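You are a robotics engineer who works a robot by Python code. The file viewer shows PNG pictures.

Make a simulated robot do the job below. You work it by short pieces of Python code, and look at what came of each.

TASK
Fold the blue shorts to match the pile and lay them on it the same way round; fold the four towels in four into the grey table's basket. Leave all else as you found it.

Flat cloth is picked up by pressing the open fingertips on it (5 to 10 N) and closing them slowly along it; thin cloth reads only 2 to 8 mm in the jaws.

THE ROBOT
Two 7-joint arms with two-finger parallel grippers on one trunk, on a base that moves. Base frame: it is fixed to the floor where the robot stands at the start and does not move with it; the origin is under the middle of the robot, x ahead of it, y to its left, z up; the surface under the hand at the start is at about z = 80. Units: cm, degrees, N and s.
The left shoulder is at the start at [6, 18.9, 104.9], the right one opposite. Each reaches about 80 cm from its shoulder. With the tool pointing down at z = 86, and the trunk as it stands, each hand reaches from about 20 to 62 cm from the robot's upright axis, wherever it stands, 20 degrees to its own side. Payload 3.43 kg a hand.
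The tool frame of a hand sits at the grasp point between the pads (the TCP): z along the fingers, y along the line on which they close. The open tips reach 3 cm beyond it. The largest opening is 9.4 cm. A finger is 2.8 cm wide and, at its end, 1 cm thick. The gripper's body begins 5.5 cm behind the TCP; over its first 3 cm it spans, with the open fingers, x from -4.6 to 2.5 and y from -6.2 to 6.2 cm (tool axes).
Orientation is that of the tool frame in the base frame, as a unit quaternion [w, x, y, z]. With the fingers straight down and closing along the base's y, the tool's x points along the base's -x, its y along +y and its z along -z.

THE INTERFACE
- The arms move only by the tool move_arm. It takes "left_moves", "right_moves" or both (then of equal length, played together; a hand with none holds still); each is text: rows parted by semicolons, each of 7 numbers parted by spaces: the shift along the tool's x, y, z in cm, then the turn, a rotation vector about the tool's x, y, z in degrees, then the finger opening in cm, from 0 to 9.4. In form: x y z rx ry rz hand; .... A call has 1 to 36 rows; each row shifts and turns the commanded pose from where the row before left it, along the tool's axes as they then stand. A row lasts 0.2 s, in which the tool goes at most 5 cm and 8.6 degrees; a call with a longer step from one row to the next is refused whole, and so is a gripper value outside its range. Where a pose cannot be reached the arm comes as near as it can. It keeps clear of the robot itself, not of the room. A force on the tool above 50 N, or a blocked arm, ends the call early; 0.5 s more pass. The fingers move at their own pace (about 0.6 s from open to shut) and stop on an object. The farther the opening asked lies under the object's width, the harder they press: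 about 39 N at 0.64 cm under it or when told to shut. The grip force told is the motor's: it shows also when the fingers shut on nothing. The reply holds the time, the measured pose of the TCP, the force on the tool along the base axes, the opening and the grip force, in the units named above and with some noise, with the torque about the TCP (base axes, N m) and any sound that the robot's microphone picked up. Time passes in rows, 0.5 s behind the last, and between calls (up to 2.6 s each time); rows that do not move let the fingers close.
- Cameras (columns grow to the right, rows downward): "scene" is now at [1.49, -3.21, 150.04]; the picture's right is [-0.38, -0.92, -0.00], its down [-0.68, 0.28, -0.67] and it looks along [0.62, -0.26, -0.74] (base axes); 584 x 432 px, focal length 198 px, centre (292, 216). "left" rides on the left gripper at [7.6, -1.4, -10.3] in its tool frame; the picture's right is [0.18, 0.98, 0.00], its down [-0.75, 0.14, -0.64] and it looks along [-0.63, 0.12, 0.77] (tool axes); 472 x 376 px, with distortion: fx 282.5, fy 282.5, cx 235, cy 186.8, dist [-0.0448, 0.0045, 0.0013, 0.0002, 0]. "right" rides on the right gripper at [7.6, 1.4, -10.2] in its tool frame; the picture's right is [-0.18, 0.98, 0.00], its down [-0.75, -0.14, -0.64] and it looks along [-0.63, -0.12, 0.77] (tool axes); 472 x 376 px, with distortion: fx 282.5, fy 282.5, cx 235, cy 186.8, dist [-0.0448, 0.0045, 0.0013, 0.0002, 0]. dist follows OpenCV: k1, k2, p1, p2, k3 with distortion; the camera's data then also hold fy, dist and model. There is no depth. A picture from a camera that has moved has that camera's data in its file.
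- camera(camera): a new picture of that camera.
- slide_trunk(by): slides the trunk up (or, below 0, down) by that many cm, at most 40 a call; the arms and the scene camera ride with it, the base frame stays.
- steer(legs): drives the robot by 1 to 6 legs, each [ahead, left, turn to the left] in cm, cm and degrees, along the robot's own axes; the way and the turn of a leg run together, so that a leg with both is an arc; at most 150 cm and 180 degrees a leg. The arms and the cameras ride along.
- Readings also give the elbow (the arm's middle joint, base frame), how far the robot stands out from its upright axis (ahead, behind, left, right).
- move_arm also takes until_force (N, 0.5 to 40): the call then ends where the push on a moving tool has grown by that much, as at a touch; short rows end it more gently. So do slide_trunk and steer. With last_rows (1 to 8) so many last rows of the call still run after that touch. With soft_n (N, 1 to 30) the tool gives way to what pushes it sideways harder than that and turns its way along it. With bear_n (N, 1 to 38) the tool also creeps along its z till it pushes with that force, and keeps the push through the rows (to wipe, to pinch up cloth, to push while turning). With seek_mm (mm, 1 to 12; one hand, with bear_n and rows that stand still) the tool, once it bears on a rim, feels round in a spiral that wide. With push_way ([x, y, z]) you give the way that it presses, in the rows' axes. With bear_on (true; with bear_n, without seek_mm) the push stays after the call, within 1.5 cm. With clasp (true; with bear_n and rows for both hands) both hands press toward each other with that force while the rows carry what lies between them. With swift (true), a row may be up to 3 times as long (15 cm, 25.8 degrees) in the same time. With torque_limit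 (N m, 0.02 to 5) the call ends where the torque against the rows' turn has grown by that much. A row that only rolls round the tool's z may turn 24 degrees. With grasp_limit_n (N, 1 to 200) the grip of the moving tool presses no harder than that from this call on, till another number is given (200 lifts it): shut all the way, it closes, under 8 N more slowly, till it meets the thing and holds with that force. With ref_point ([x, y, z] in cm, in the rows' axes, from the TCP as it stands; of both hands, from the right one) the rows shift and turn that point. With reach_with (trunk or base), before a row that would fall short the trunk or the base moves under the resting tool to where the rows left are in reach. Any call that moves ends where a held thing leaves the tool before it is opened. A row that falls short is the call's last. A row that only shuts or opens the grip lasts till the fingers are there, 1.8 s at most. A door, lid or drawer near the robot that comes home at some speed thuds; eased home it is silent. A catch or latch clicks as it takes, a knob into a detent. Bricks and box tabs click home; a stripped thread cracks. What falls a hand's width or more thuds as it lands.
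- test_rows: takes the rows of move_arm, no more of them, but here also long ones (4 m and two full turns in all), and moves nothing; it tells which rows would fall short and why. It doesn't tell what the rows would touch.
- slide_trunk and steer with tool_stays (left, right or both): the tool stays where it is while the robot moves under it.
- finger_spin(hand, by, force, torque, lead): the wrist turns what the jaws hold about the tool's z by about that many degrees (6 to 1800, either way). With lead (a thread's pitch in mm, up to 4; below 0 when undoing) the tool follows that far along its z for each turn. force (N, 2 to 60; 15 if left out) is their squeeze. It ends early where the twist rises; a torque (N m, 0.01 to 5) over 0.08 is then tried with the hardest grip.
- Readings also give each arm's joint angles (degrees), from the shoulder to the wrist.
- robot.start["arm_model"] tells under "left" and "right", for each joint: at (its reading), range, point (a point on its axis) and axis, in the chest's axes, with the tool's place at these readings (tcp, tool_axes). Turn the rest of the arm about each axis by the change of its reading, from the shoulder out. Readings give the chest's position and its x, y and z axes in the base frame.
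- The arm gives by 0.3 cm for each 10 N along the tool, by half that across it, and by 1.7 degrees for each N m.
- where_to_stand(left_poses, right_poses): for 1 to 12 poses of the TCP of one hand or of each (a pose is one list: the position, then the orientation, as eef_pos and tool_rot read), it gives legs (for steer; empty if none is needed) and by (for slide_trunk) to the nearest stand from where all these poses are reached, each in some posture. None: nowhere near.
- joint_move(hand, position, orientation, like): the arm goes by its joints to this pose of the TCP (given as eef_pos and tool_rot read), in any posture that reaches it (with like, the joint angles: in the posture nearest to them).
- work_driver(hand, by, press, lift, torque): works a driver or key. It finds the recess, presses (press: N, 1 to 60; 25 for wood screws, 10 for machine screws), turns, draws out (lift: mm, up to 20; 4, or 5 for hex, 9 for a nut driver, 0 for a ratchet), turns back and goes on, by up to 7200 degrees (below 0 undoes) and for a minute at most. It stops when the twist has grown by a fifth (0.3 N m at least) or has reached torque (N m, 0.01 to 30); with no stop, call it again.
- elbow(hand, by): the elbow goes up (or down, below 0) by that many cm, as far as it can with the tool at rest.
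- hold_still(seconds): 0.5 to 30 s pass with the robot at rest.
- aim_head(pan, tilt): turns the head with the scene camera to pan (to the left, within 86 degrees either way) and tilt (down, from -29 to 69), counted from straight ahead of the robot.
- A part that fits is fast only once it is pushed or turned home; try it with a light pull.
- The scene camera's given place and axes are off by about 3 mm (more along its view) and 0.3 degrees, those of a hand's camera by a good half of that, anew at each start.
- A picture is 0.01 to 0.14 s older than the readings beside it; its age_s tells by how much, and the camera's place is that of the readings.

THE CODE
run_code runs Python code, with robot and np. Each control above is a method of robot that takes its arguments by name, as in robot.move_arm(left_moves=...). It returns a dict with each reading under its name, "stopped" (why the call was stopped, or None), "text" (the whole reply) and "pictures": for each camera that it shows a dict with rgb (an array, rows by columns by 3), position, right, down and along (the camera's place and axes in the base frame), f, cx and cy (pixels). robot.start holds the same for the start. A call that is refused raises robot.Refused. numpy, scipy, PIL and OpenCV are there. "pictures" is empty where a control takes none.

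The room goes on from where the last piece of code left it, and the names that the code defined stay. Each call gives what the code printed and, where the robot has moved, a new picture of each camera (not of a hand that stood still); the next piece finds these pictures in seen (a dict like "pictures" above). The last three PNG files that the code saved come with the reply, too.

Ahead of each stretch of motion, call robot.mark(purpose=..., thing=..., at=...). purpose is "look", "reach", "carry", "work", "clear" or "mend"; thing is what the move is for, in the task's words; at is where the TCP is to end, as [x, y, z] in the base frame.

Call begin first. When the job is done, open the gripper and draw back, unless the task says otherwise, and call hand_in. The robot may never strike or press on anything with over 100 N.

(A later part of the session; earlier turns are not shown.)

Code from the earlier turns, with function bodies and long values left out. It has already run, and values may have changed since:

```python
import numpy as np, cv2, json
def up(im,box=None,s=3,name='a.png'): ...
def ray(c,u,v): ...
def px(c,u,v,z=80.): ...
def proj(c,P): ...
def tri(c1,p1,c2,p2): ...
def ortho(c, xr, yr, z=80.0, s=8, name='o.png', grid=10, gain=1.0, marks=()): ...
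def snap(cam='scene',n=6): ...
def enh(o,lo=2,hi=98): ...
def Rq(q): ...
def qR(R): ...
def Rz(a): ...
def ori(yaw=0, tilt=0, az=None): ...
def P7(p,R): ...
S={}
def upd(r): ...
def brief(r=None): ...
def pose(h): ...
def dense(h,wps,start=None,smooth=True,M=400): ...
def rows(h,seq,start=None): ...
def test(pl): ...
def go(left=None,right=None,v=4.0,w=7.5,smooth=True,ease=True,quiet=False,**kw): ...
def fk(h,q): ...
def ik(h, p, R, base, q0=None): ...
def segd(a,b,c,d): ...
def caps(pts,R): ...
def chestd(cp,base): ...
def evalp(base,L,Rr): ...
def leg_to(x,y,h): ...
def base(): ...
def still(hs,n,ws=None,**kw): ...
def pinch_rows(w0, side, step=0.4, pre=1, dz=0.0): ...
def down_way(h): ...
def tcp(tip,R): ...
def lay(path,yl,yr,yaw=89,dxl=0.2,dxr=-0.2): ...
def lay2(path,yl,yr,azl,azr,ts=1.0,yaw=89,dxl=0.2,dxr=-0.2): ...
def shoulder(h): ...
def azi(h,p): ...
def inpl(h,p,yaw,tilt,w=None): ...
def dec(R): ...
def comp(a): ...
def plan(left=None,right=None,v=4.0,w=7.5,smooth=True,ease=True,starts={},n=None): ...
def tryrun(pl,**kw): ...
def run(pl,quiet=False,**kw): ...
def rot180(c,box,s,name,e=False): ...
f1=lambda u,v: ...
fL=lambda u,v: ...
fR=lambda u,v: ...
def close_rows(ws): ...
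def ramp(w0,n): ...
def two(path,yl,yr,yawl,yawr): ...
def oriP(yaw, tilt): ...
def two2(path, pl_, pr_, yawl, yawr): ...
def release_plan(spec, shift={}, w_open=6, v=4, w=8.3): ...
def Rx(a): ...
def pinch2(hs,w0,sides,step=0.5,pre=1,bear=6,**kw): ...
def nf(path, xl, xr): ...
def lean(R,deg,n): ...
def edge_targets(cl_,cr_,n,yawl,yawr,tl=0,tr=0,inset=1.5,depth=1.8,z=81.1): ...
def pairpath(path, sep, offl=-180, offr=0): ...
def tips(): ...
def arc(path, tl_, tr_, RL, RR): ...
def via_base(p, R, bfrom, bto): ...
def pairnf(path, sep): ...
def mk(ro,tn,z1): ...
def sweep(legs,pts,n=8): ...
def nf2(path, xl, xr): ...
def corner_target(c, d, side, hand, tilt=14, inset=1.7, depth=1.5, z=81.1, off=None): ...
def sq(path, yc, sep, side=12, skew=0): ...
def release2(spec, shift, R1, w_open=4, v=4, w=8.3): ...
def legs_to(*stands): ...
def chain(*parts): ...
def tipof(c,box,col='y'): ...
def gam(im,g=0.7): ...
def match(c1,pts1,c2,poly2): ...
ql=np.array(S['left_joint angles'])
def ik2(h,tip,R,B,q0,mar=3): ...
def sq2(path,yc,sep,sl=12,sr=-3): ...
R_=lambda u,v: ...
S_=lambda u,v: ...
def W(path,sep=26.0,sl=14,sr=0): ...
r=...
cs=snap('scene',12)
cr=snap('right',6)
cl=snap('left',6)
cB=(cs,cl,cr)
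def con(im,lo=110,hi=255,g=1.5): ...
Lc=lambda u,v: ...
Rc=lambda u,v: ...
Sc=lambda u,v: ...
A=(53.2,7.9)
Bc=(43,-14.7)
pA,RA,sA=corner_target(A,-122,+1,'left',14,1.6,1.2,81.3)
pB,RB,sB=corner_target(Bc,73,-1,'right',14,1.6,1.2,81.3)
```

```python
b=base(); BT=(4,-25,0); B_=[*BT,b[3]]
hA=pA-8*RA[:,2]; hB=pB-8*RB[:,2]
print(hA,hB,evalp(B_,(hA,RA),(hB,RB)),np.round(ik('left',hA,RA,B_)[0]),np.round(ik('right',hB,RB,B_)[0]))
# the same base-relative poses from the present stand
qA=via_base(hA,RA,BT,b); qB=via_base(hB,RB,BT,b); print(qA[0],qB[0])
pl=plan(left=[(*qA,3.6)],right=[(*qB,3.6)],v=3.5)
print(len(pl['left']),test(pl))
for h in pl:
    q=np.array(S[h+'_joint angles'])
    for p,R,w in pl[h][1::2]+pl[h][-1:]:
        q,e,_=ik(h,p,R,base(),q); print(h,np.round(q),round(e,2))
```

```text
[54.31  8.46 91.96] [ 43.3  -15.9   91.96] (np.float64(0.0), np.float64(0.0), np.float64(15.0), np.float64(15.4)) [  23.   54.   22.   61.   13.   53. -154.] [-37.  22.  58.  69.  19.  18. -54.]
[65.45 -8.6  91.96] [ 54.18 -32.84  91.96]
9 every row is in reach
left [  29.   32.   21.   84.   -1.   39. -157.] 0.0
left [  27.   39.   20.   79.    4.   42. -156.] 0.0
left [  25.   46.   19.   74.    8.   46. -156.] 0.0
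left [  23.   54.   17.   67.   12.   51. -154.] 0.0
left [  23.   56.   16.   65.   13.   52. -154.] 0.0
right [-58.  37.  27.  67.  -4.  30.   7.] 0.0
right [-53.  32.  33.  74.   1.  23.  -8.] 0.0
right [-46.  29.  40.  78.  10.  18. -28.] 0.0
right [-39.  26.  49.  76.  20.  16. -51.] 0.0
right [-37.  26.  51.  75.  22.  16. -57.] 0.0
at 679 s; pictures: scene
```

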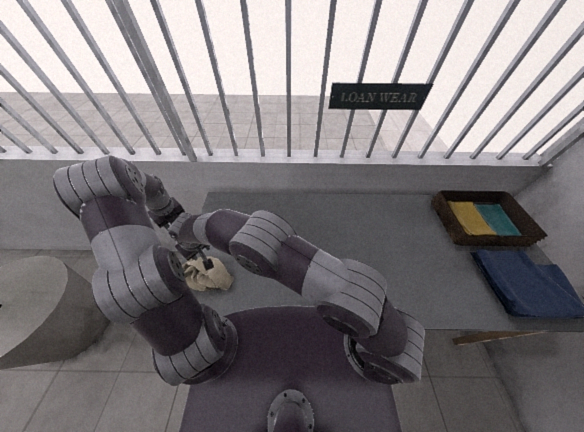

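```python
lg=legs_to(BT); print(lg)
robot.mark(purpose='reach',thing='beige towel corners',at=[43.3,-15.9,92.])
upd(robot.steer(legs=[[float(x) for x in l] for l in lg])); brief(); print(tips())
cs=snap('scene',10); cr=snap('right',4); cl=snap('left',4)
cB2=(cs,cl,cr)
c0=proj(cs,[49,-4,83]).astype(int); print(c0)
up(con(cs['rgb'],30,190,1.0),(c0[0]-40,c0[1]-30,c0[0]+40,c0[1]+30),12,'a.png'); up(con(cr['rgb'],40,255,1.4),None,2,'b.png'); up(con(cl['rgb'],40,255,1.4),None,2,'c.png')
```

```text
[[-10.79, 16.51, 0.5]]
t 680.9 stopped: None base [3.75, -25.09, 0.1] chest z 119.58
  left [ 48.45  18.14 104.04] z-axis [ 0.09  0.11 -0.99] y-axis [ 0.76 -0.65 -0.  ] F [1.1, -0.1, 0.3] w 3.97 gf 0.0 q [31.1, 27.5, 21.3, 87.2, -4.7, 36.5, -157.7]
  right [ 38.28   6.34 103.83] z-axis [ 0.22  0.26 -0.94] y-axis [-0.76  0.64 -0.  ] F [0.3, 0.8, 0.9] w 3.97 gf 0.0 q [-62.2, 41.7, 22.5, 59.2, -7.1, 37.1, 17.2]
  >> stops so far: 1
[array([ 48.71,  18.47, 101.07]), array([ 38.94,   7.12, 101.01])]
[246 250]
at 681 s; pictures: scene, right, left, a.png, b.png, c.png
```

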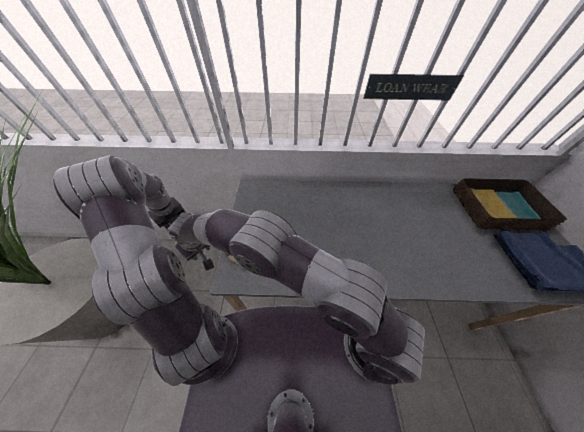

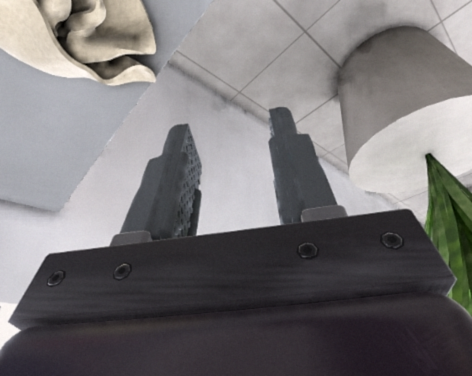

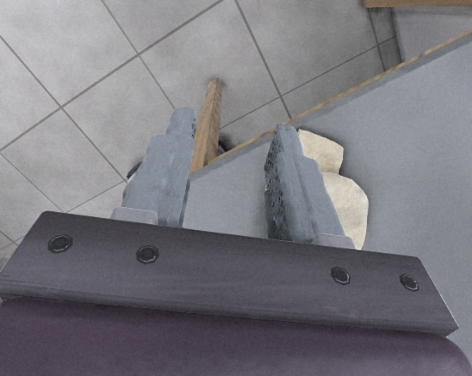

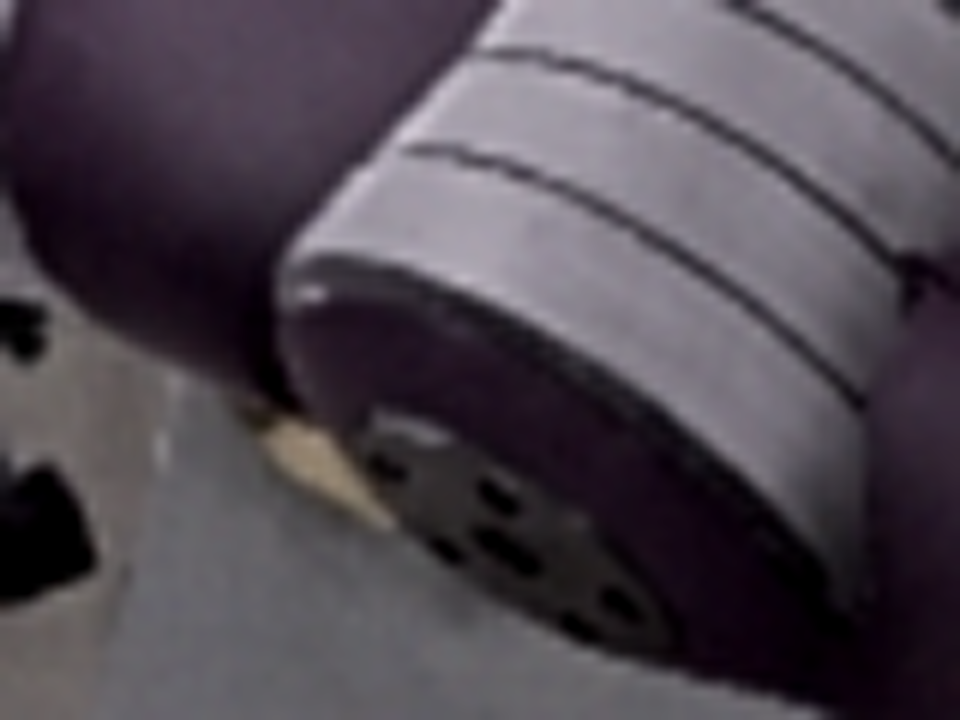

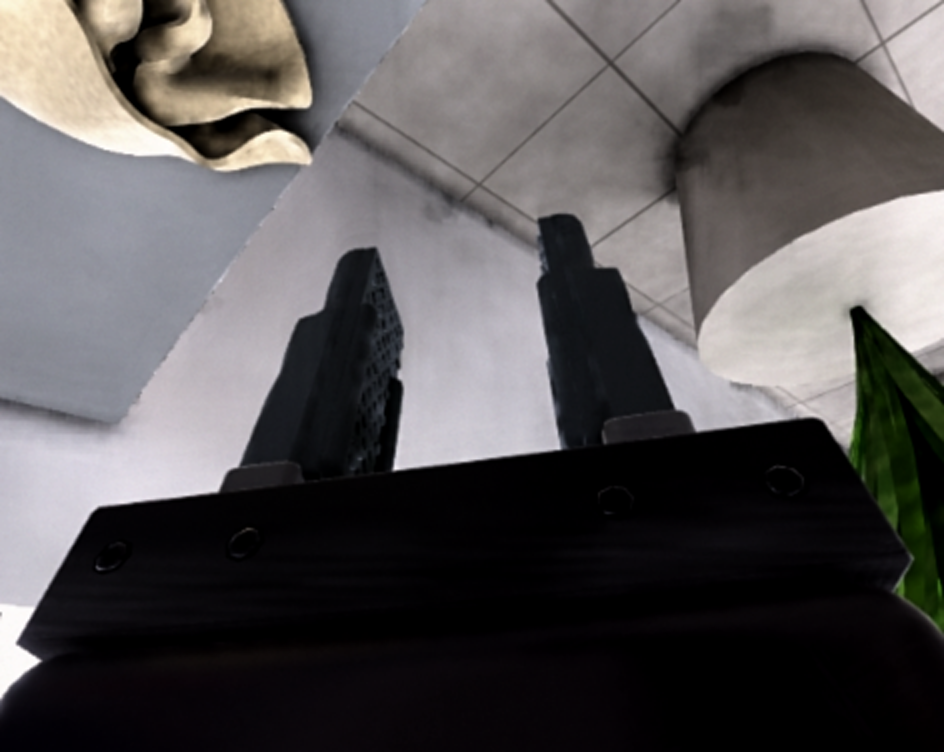

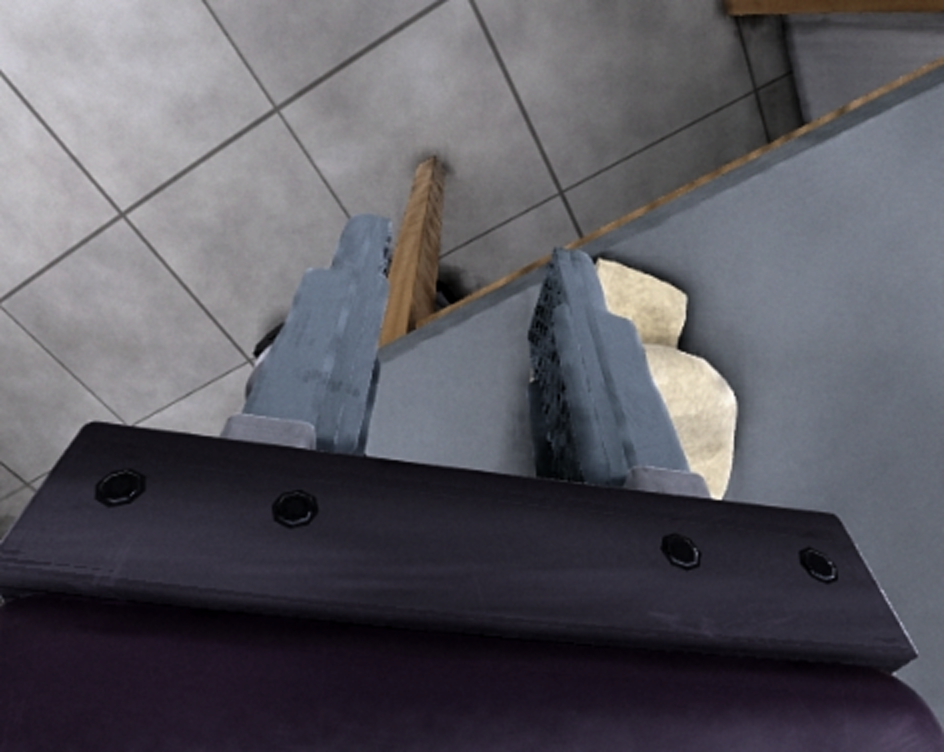

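```python
cr1_=cB[2]; cl1_=cB[1]
up(con(cr['rgb'],20,255,1.0),(30,0,180,100),7,'b.png'); up(con(cr1_['rgb'],20,255,1.0),(240,10,350,100),9,'a.png'); up(con(cl['rgb'],40,255,1.4),(270,110,380,220),8,'c.png')
print(tri(cr,(155.3,81),cr1_,(312,89)),tri(cr,(155.3,81),cl1_,Lc(205,75)),tri(cr,(155.3,81),cl,(299,129.3)),tri(cl1_,Lc(205,75),cl,(299,129.3)))
```

```text
(array([53.34,  7.95, 81.5 ]), np.float64(0.138738304466682)) (array([53.09,  7.95, 81.7 ]), np.float64(0.20853182078913365)) (array([53.04,  8.1 , 81.42]), np.float64(0.5955367941001197)) (array([52.85,  8.09, 80.9 ]), np.float64(0.0373693792691368))
at 681 s; pictures: b.png, a.png, c.png
```

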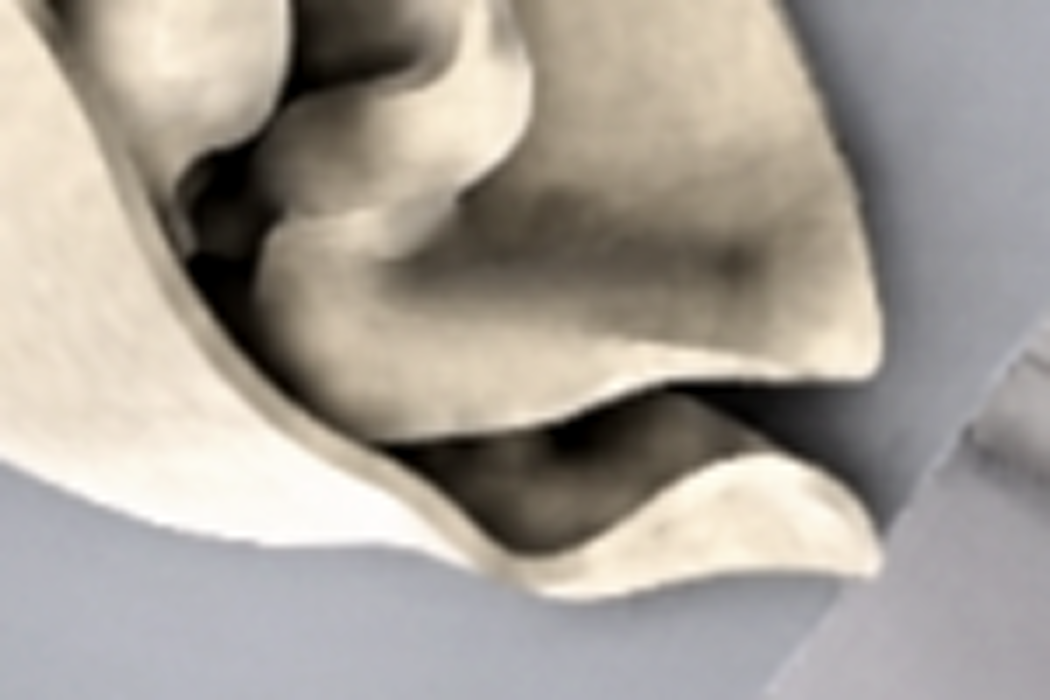

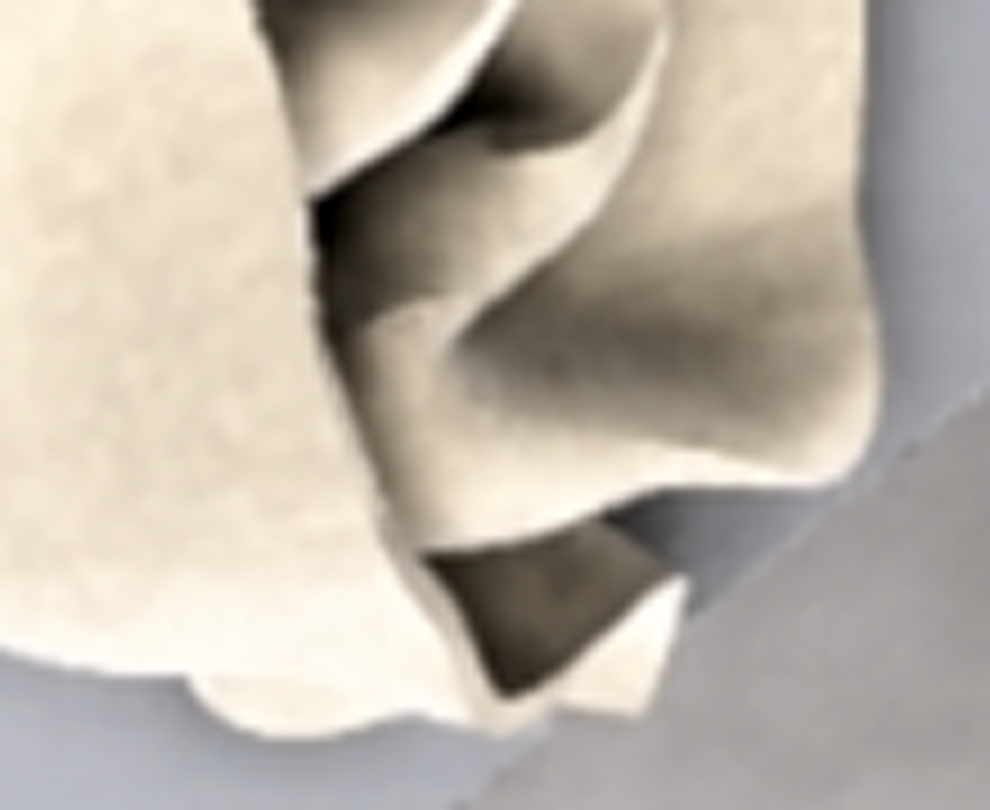

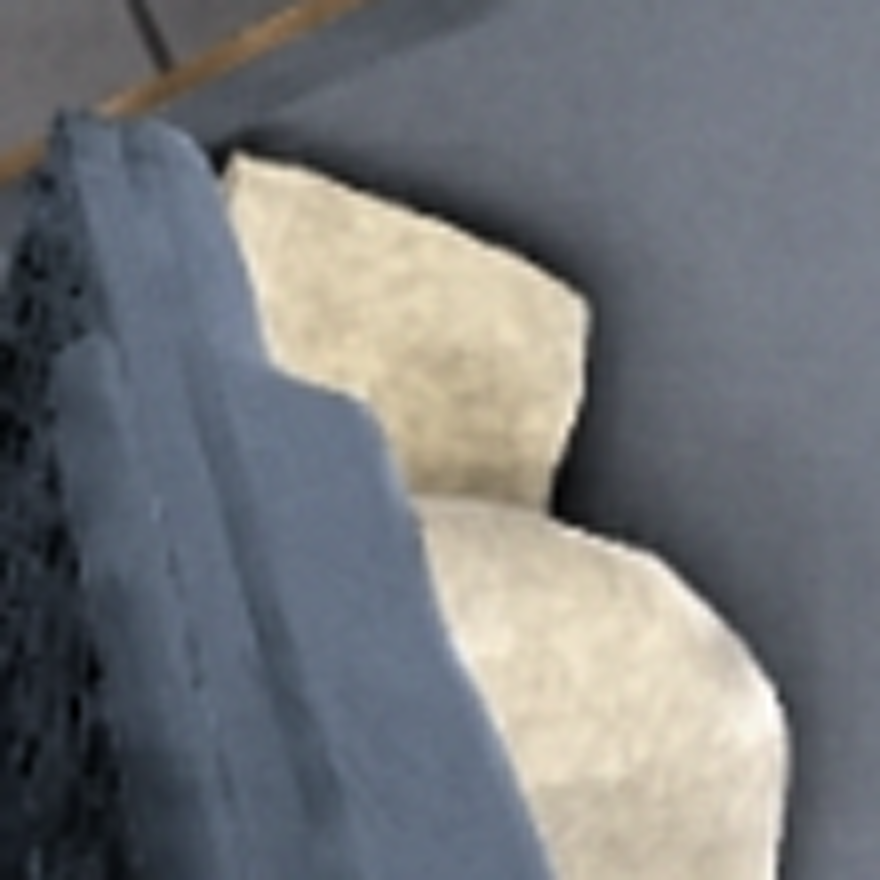

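```python
R2=lambda u,v:(30+u/7-0.43,v/7-0.43); R1=lambda u,v:(240+u/9-0.44,10+v/9-0.44); L2=lambda u,v:(270+u/8-0.44,110+v/8-0.44)
hem2=[(880,565),(860,515),(820,475),(770,452),(720,462),(660,500),(600,540),(540,557),(490,530),(430,475),(370,442),(280,385),(200,280),(120,130),(40,0)]
print('hem: left cam (first view) against right cam (second view)')
Hm=match(cl1_,[Lc(*p) for p in[(205,75),(190,120),(182,160),(180,200),(182,270),(205,320),(255,345),(285,390),(303,450)]],cr,[R2(*p) for p in hem2])
print('long edge'); E=match(cl1_,[Lc(*p) for p in[(260,88),(330,113),(400,143),(485,195)]],cl,[L2(*p) for p in[(235,152),(320,172),(420,212),(520,258),(590,305)]])
print('under edge')
for uv in ((680,392),(720,415),(765,445)): print(px(cr,*R2(*uv),80.7),px(cr,*R2(*uv),81.3))
for uv in ((603,518),(640,545),(672,572)): print(px(cr1_,*R1(*uv),80.7),px(cr1_,*R1(*uv),81.3))
print('ridge end',tri(cr,R2(878,375),cr1_,R1(850,470)),tri(cr,R2(878,375),cl1_,Lc(95,285)))
```

```text
hem: left cam (first view) against right cam (second view)
[145.6  54.6] [53.07  7.94 81.6 ] 0.23 0.0
[142.6  63.6] [52.39  7.49 82.35] 0.01 0.14
[141.   71.6] [51.76  6.93 82.47] 0.01 0.89
[140.6  79.6] [51.28  6.3  82.77] 0.01 1.55
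[141.   93.6] [50.62  5.14 83.53] 0.01 2.72
[145.6 103.6] [50.74  4.1  84.53] 0.0 4.21
[155.6 108.6] [51.71  3.22 85.57] 0.01 5.76
[161.6 117.6] [51.99  2.27 86.49] 0.01 7.16
[165.2 129.6] [51.56  1.05 86.63] 0.01 8.62
long edge
[156.6  57.2] [53.41  7.24 79.76] 0.0 0.43
[170.6  62.2] [54.08  5.93 78.09] 0.0 0.92
[184.6  68.2] [54.69  4.34 75.9 ] 0.0 1.27
[201.6  78.6] [54.15  0.92 66.12] 0.0 0.41
under edge
[52.55  3.85 80.7 ] [52.11  3.75 81.3 ]
[52.57  4.55 80.7 ] [52.13  4.44 81.3 ]
[52.67  5.39 80.7 ] [52.23  5.27 81.3 ]
[51.96  5.3  80.7 ] [51.75  4.85 81.3 ]
[51.92  6.09 80.7 ] [51.71  5.62 81.3 ]
[51.92  6.83 80.7 ] [51.71  6.35 81.3 ]
ridge end (array([48.82,  5.77, 82.84]), np.float64(0.15510470674717597)) (array([48.64,  5.8 , 83.21]), np.float64(0.15273295731112016))
at 681 s; pictures: none, as the robot has not moved
```

```python
A=(53.1,7.95)
pA,RA,sA=corner_target(A,-126,+1,'left',12,1.4,1.2,81.3)
hA=pA-7*RA[:,2]; hB=pB-8*RB[:,2]
RBm=ori(62,16,55)
pl=plan(left=[(hA+[-1.5,3.5,6],RA,3.6),(hA,RA,3.6)],right=[(np.array([41,-9,99.]),RBm,3.6),(hB,RB,3.6)],v=3.6)
robot.mark(purpose='reach',thing='beige towel corners',at=[float(x) for x in hB])
tryrun(pl); print(tips())
cs=snap('scene',10); cr=snap('right',4); cl=snap('left',4)
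cB3=(cs,cl,cr)
up(con(cs['rgb'],30,190,1.0),(c0[0]-40,c0[1]-30,c0[0]+40,c0[1]+30),12,'a.png'); up(con(cr['rgb'],30,255,1.2),(80,0,400,240),3,'b.png'); up(con(cl['rgb'],30,255,1.2),(80,0,400,240),3,'c.png')
```

```text
t 683.3 stopped: None base [3.75, -25.09, -0.0] chest z 119.59
  left [54.01  8.11 91.06] z-axis [-0.08 -0.2  -0.98] y-axis [ 0.81 -0.59  0.05] F [0.8, 0.4, 0.1] w 3.69 gf 0.0 q [22.0, 55.2, 18.3, 66.8, 11.7, 48.8, -156.7]
  right [ 43.27 -15.95  92.  ] z-axis [ 0.12  0.21 -0.97] y-axis [-0.96  0.29 -0.06] F [0.2, 0.9, 0.7] w 3.69 gf 0.0 q [-37.7, 27.3, 47.4, 78.6, 22.6, 14.4, -57.2]
  >> left joints allow a turn about the tool's z of: [10.0, -330.0]
  >> right joints allow a turn about the tool's z of: [250.0, -120.0]
  >> stops so far: 1
[array([53.77,  7.52, 88.13]), array([ 43.64, -15.31,  89.09])]
at 683 s; pictures: scene, right, left, a.png, b.png, c.png
```

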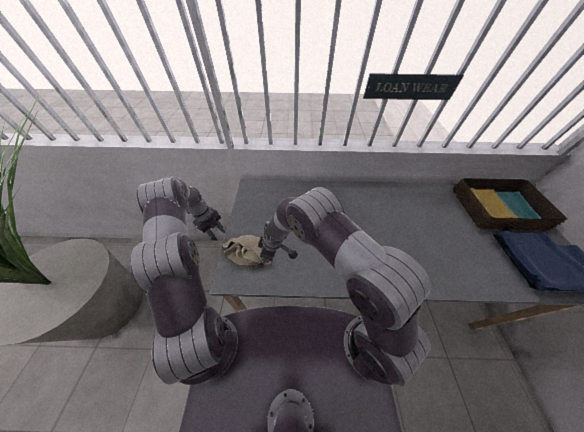

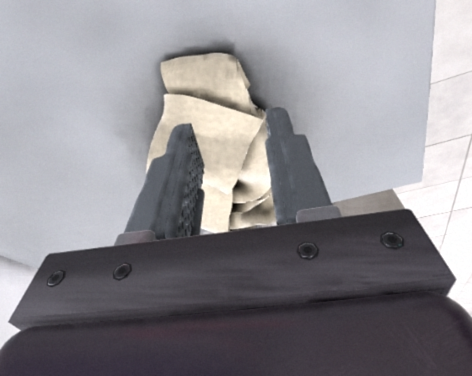

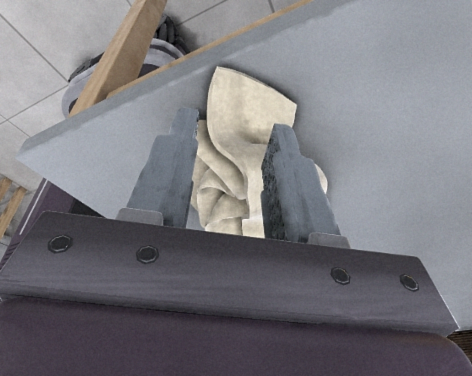

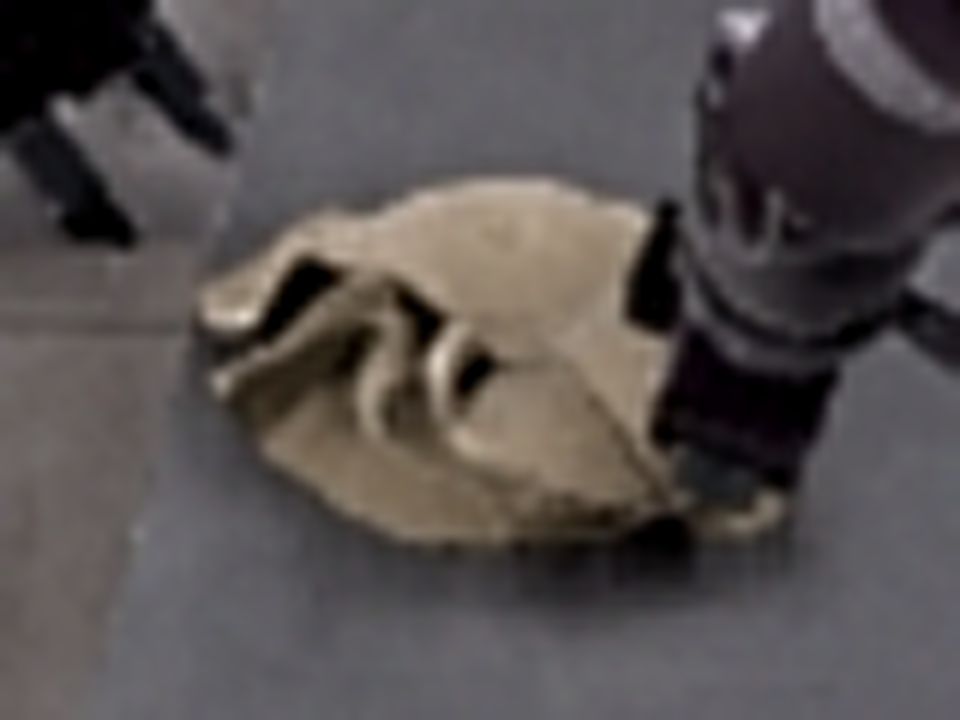

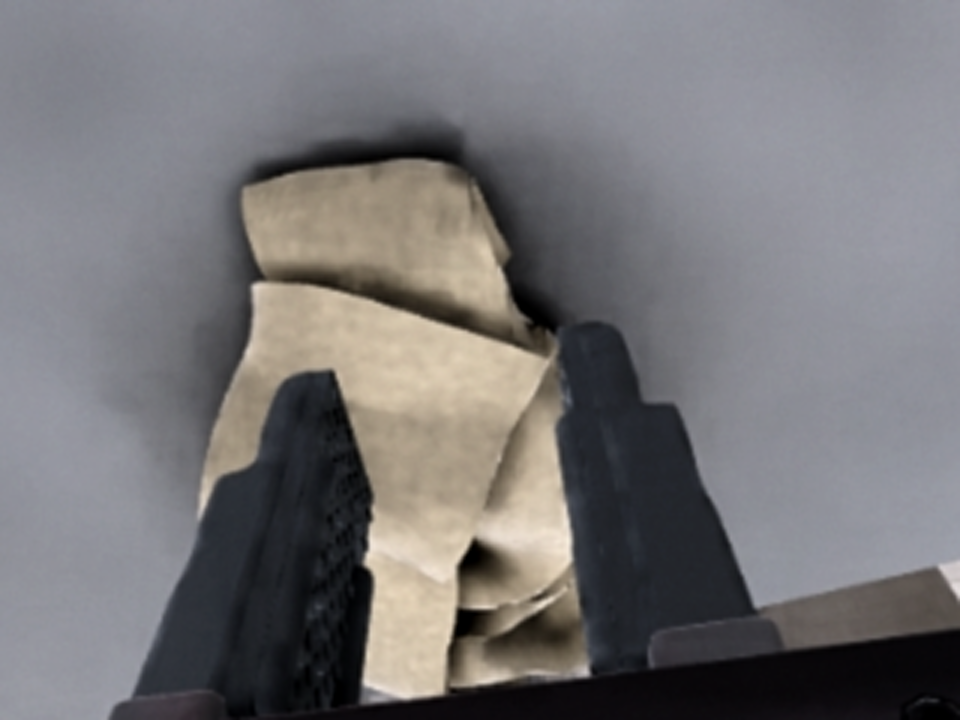

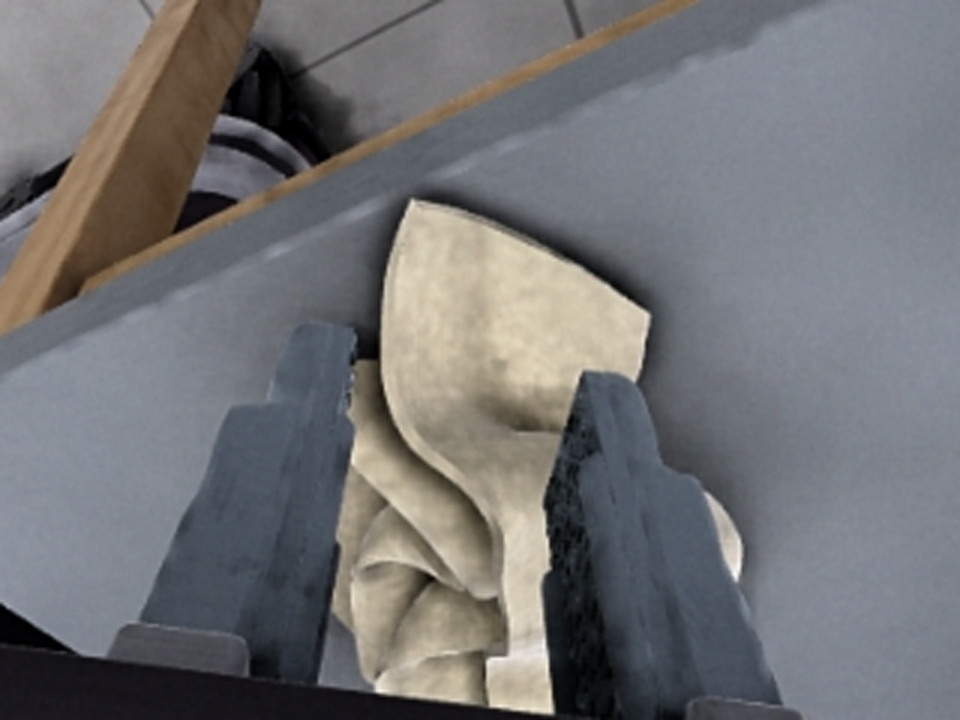

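```python
C3=lambda u,v:(80+u/3-0.33,v/3-0.33)
crb=cB2[2]
print('A',tri(cl,C3(413,200),crb,R2(880,568)),tri(cl,C3(413,200),cl1_,Lc(205,75)))
Hm=match(cl,[C3(*p) for p in[(395,245),(384,300),(382,370),(402,432),(450,475),(495,520)]],crb,[R2(*p) for p in hem2])
print('far end of long edge',tri(cl,C3(650,315),cl1_,Lc(485,195)),tri(cl,C3(650,315),cr1_,Rc(530,460)))
print('B',tri(cr,C3(548,358),cB[0],Sc(600,588)),tri(cr,C3(548,358),cs,(c0[0]-40+685/12-.46,c0[1]-30+500/12-.46)))
print('table edge',px(cl,*C3(300,228),80.2),px(cl,*C3(600,100),80.2))
```

```text
A (array([53.18,  8.15, 81.29]), np.float64(0.5600705177808519)) (array([52.81,  8.09, 80.65]), np.float64(0.09320023615221217))
[211.3  81.3] [52.51  7.83 82.13] 0.44 0.0
[207.7  99.7] [51.86  7.41 83.13] 0.09 0.0
[207. 123.] [50.82  5.76 83.18] 0.01 2.06
[213.7 143.7] [50.68  4.45 84.04] 0.01 3.7
[229.7 158. ] [51.55  3.52 85.08] 0.02 5.29
[244.7 173. ] [52.27  2.54 86.05] 0.0 6.84
far end of long edge (array([56.88,  2.74, 81.  ]), np.float64(0.21927087278677498)) (array([56.95,  3.53, 81.91]), np.float64(0.22190969568648916))
B (array([ 43.02, -12.08,  84.49]), np.float64(0.0471218246325642)) (array([ 42.81, -12.46,  84.87]), np.float64(0.2387937829803714))
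table edge [49.88  8.47 80.2 ] [57.54  8.17 80.2 ]
at 683 s; pictures: none, as the robot has not moved
```

```python
d=-130; e=np.array([np.cos(np.radians(d)),np.sin(np.radians(d)),0]); n=np.array([-e[1],e[0],0])
RA=lean(oriP(d,12),1,n); tA=np.array([53.0,8.1,0])+1.6*e+0.6*n; tA[2]=81.5; pA=tcp(tA,RA); sA=int(np.sign(RA[:,1]@n)); print(tA,sA)
pl=plan(left=[(pA+[0,0,3.2],RA,3.6),(pA,RA,3.6)],v=2.0)
robot.mark(purpose='reach',thing='beige towel corner',at=[float(x) for x in pA])
tryrun(pl); print(tips())
cl=snap('left',3); cs=snap('scene',8)
up(con(cl['rgb'],30,255,1.2),(120,30,360,240),4,'c.png'); up(con(cs['rgb'],30,190,1.0),(c0[0]-45,c0[1]-30,c0[0]+25,c0[1]+25),13,'a.png')
```

```text
[52.43  6.49 81.5 ] 1
t 684.8 stopped: None base [3.75, -25.09, -0.0] chest z 119.59
  left [52.86  6.99 84.48] z-axis [-0.12 -0.17 -0.98] y-axis [ 0.77 -0.64  0.02] F [1.3, 0.2, 0.1] w 3.69 gf 0.0 q [20.4, 63.3, 19.9, 62.8, 9.8, 44.4, -158.0]
  right [ 43.28 -15.95  92.  ] z-axis [ 0.12  0.21 -0.97] y-axis [-0.96  0.29 -0.06] F [0.3, 1.0, 0.5] w 3.69 gf 0.1 q [-37.7, 27.3, 47.3, 78.6, 22.5, 14.4, -57.0]
  >> left joints allow a turn about the tool's z of: [10.0, -330.0]
  >> stops so far: 1
[array([52.49,  6.47, 81.55]), array([ 43.65, -15.31,  89.09])]
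at 685 s; pictures: scene, left, c.png, a.png
```

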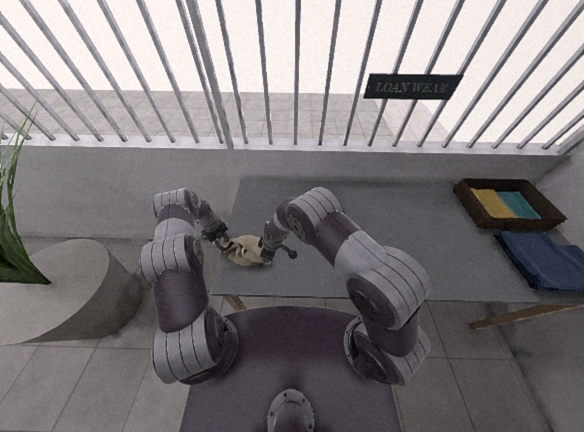

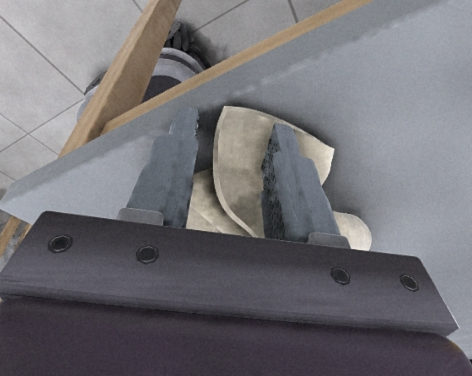

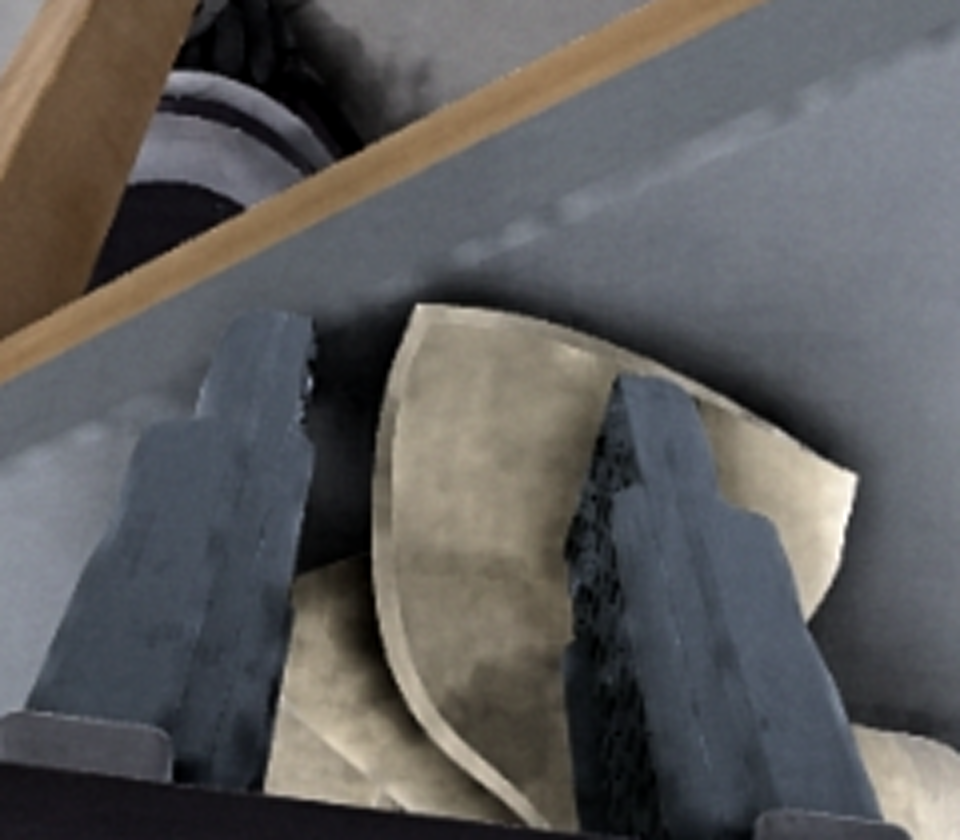

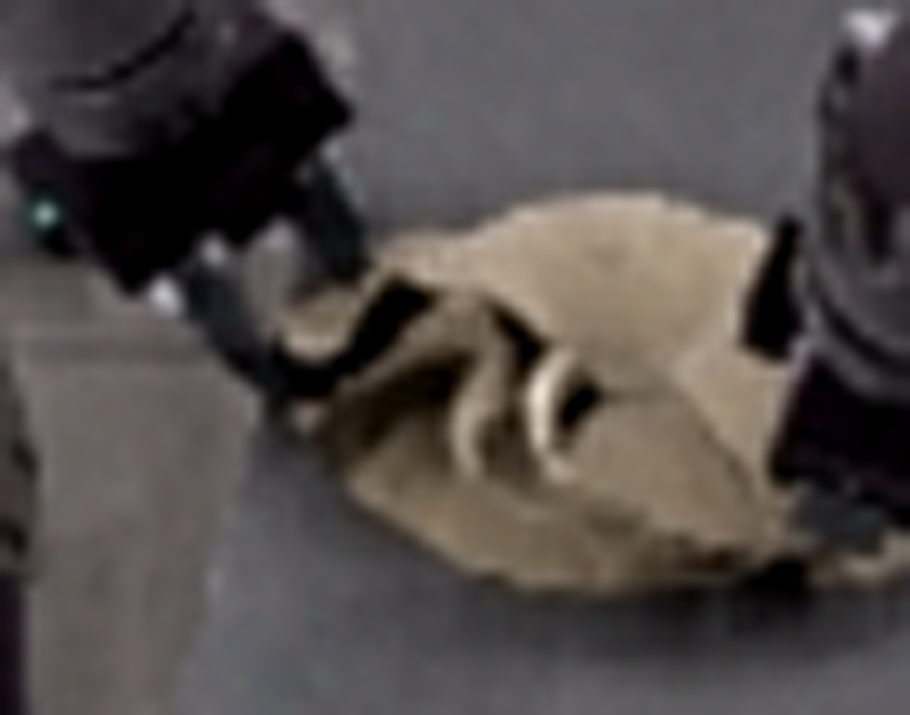

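```python
robot.mark(purpose='work',thing='beige towel corner (pinch)',at=[53.8,6.2,83.8])
pinch2(['left'],3.6,[sA],pre=5,bear=6); print(tips())
cl=snap('left',3); cs=snap('scene',8)
up(con(cl['rgb'],30,255,1.2),(120,30,360,240),4,'c.png'); up(con(cs['rgb'],30,190,1.0),(c0[0]-45,c0[1]-30,c0[0]+25,c0[1]+25),13,'a.png')
```

```text
t 687.3 stopped: None base [3.75, -25.09, 0.1] chest z 119.59
  left [53.92  5.95 83.78] z-axis [-0.12 -0.17 -0.98] y-axis [ 0.77 -0.64  0.02] F [0.3, 1.4, 6.0] w 0.65 gf 4.5 q [18.8, 66.1, 18.7, 60.0, 10.0, 45.6, -156.4]
  right [ 43.26 -15.95  92.  ] z-axis [ 0.12  0.21 -0.97] y-axis [-0.96  0.29 -0.06] F [0.1, 0.7, 0.6] w 3.69 gf 0.0 q [-37.7, 27.4, 47.3, 78.5, 22.4, 14.5, -57.0]
  >> left joints allow a turn about the tool's z of: [10.0, -320.0]
  >> stops so far: 1
[array([53.55,  5.43, 80.85]), array([ 43.63, -15.31,  89.09])]
at 687 s; pictures: scene, left, c.png, a.png
```

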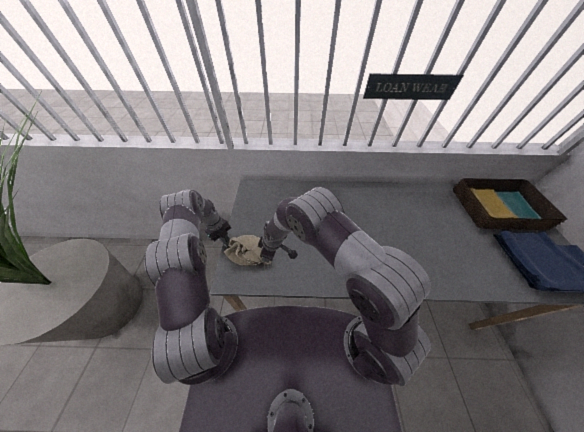

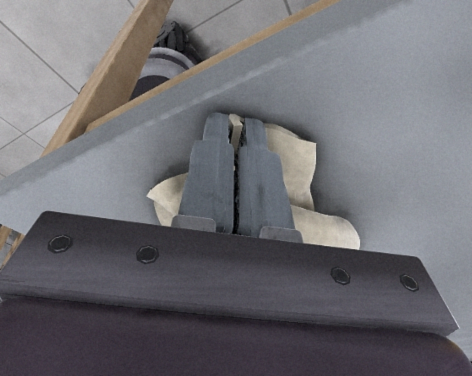

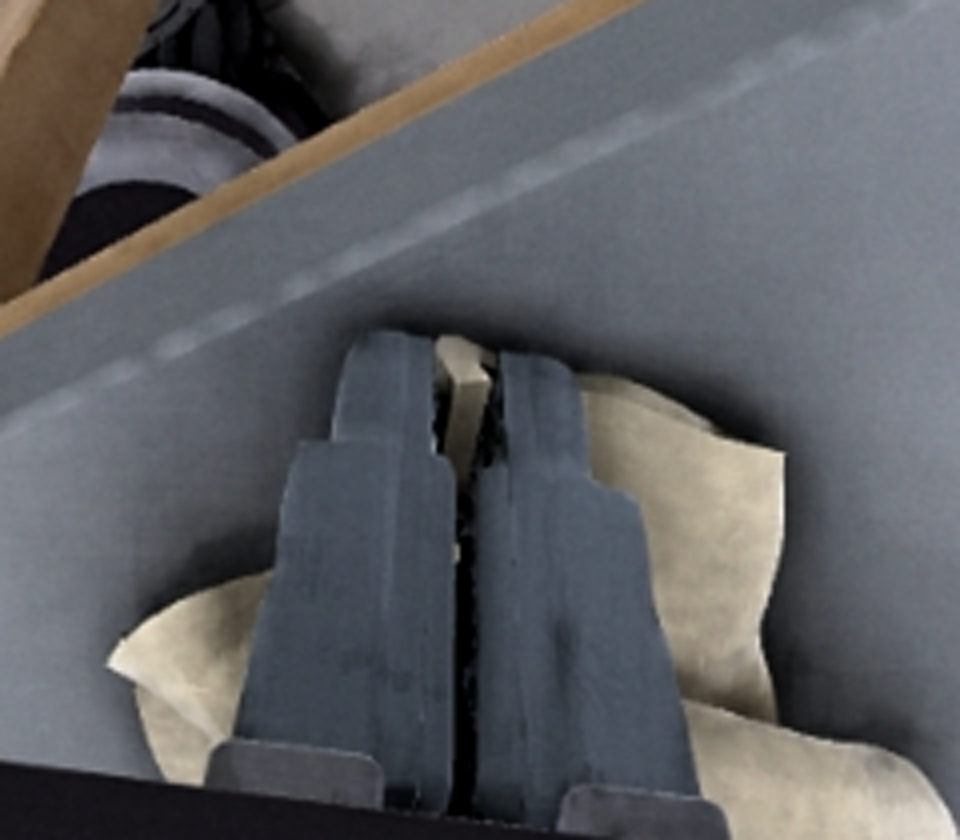

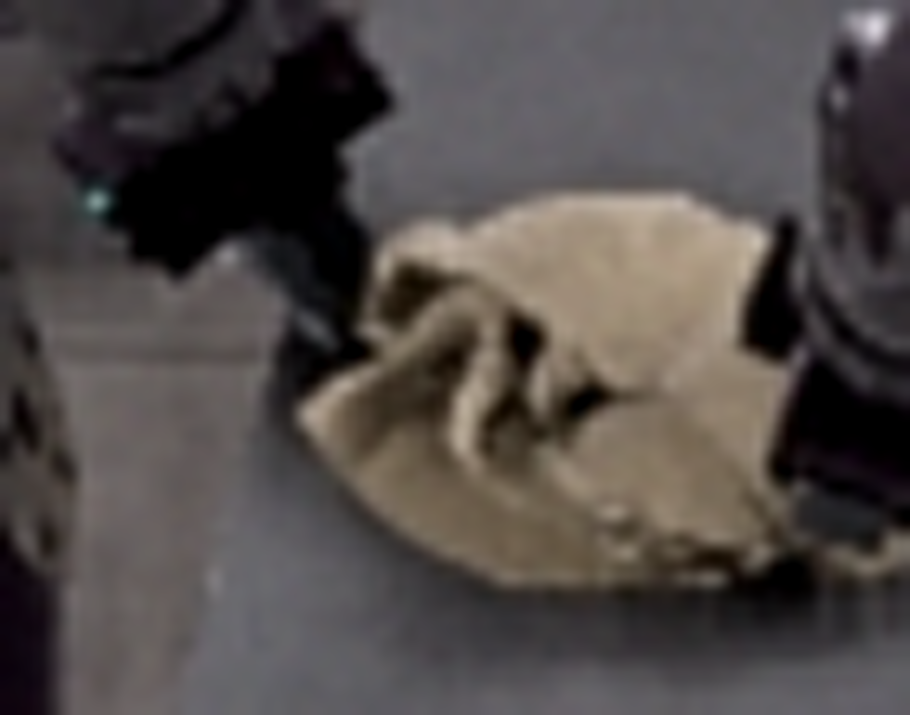

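```python
r=robot.camera(camera='left'); print(r['left_grip_width'],r['left_finger_force'],r['clock'])
ql=np.array(S['left_joint angles']); qr=np.array(S['right_joint angles']); b=base()
for cz in (128,134,140):
    B_=[b[0],b[1],b[2],cz]
    for tip in ([52,-10,122],[48,-12,122],[56,-14,122]):
        R=ori(-110,15,80); q,e,_=ik('left',tcp(tip,R),R,B_,ql); print(cz,tip,np.round(q),round(e,1))
    for tip,yw in (([44,-20,97],35),([48,-20,97],10),([48,-22,97],55)):
        R=oriP(yw,65); q,e,_=ik('right',tcp(tip,R),R,B_,np.array([-20,30,30,100,60,30,-90.])); q2,e2,_=ik('right',tcp(tip,R),R,B_,np.array([-20,30,30,100,-30,-50,0.])); print('   R',tip,yw,np.round(q),round(e,1),np.round(q2),round(e2,1))
```

```text
Traceback (most recent call last):
  File "code276", line 1, in <module>
    r=robot.camera(camera='left'); print(r['left_grip_width'],r['left_finger_force'],r['clock'])
                                         ~^^^^^^^^^^^^^^^^^^^
KeyError: 'left_grip_width'
at 687 s; pictures: none, as the robot has not moved
```

```python
ql=np.array(S['left_joint angles']); qr=np.array(S['right_joint angles']); b=base()
for cz in (128,134,140):
    B_=[b[0],b[1],b[2],cz]
    for tip in ([52,-10,122],[48,-12,122],[56,-14,122]):
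        R=ori(-110,15,80); q,e,_=ik('left',tcp(tip,R),R,B_,ql); print(cz,tip,np.round(q),round(e,1))
    for tip,yw in (([44,-20,97],35),([48,-20,97],10),([48,-22,97],55)):
        R=oriP(yw,65); q,e,_=ik('right',tcp(tip,R),R,B_,np.array([-20,30,30,100,60,30,-90.])); q2,e2,_=ik('right',tcp(tip,R),R,B_,np.array([-20,30,30,100,-30,-50,0.])); print('   R',tip,yw,np.round(q),round(e,1),np.round(q2),round(e2,1))
```

```text
128 [52, -10, 122] [-13.  30. -12. 106. -18.  55. -87.] 1.7
128 [48, -12, 122] [-17.  25. -12. 113. -18.  55. -83.] 1.2
128 [56, -14, 122] [-16.  35. -12.  98. -18.  55. -85.] 3.3
   R [44, -20, 97] 35 [ -27.   11.   95.   70.  164.   55. -172.] 4.0 [-35.  45.  53. 102.   0. -85.   0.] 0.0
   R [48, -20, 97] 10 [-50.  34.  69.  77.  40. -66.   1.] 0.0 [-50.  50.  43.  98.  37. -73.   7.] 0.0
   R [48, -22, 97] 55 [ -11.   19.   95.   55.  130.   55. -170.] 1.0 [-10.  49.  44.  97. -42. -72.  -7.] 0.0
134 [52, -10, 122] [-13.  21.  19.  87. -19.  54. -85.] 0.0
134 [48, -12, 122] [-18.  15.  21.  95. -19.  52. -80.] 0.0
134 [56, -14, 122] [-17.  43. -12.  95. -18.  55. -83.] 1.0
   R [44, -20, 97] 35 [ -27.   29.   95.   53.  164.   55. -172.] 4.6 [-35.  59.  52.  91.   0. -87.   0.] 0.0
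   R [48, -20, 97] 10 [-50.  50.  65.  68.  39. -68.   3.] 0.0 [-50.  63.  41.  88.  37. -74.   8.] 0.0
   R [48, -22, 97] 55 [ -11.   36.   95.   39.  131.   55. -171.] 1.3 [-10.  62.  43.  87. -42. -74.  -9.] 0.0
140 [52, -10, 122] [-13.  25.  26.  86. -21.  46. -82.] 0.0
140 [48, -12, 122] [-18.  18.  29.  93. -22.  44. -76.] 0.0
140 [56, -14, 122] [-17.  35.  20.  75. -19.  54. -81.] 0.0
   R [44, -20, 97] 35 [ -27.   51.   95.   30.  164.   55. -172.] 4.4 [-35.  74.  47.  80.   0. -86.   0.] 0.0
   R [48, -20, 97] 10 [-50.  67.  58.  60.  39. -69.   4.] 0.0 [-50.  77.  38.  77.  37. -74.   8.] 0.0
   R [48, -22, 97] 55 [ -10.   58.   95.   15.  130.   55. -169.] 0.8 [-10.  76.  39.  77. -42. -74.  -8.] 0.0
at 687 s; pictures: none, as the robot has not moved
```

```python
robot.mark(purpose='carry',thing='beige towel (lift by its corner)',at=[53.9,6.0,102.8])
upd(robot.slide_trunk(by=19)); brief(); print(tips())
cs=snap('scene',8); cr=snap('right',3); cl=snap('left',3)
c0=proj(cs,[49,-2,90]).astype(int)
up(con(cs['rgb'],30,190,1.0),(c0[0]-40,c0[1]-35,c0[0]+40,c0[1]+30),12,'a.png'); up(con(cr['rgb'],30,255,1.2),(80,0,400,240),3,'b.png'); up(con(cl['rgb'],30,255,1.2),(80,0,400,240),3,'c.png')
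```

```text
t 690.2 stopped: None base [3.75, -25.09, -0.0] chest z 138.55
  left [ 53.94   5.91 102.55] z-axis [-0.12 -0.17 -0.98] y-axis [ 0.77 -0.64  0.02] F [0.9, 0.2, -0.1] w 0.28 gf 38.7 q [18.8, 66.8, 17.1, 61.6, 10.2, 44.9, -156.6]
  right [ 43.39 -15.84 110.84] z-axis [ 0.12  0.21 -0.97] y-axis [-0.96  0.29 -0.06] F [0.1, 0.6, 1.0] w 3.69 gf 0.0 q [-37.7, 27.8, 46.8, 78.7, 22.6, 14.3, -57.1]
  >> stops so far: 1
[array([53.57,  5.39, 99.62]), array([ 43.76, -15.2 , 107.93])]
at 690 s; pictures: scene, right, left, a.png, b.png, c.png
```

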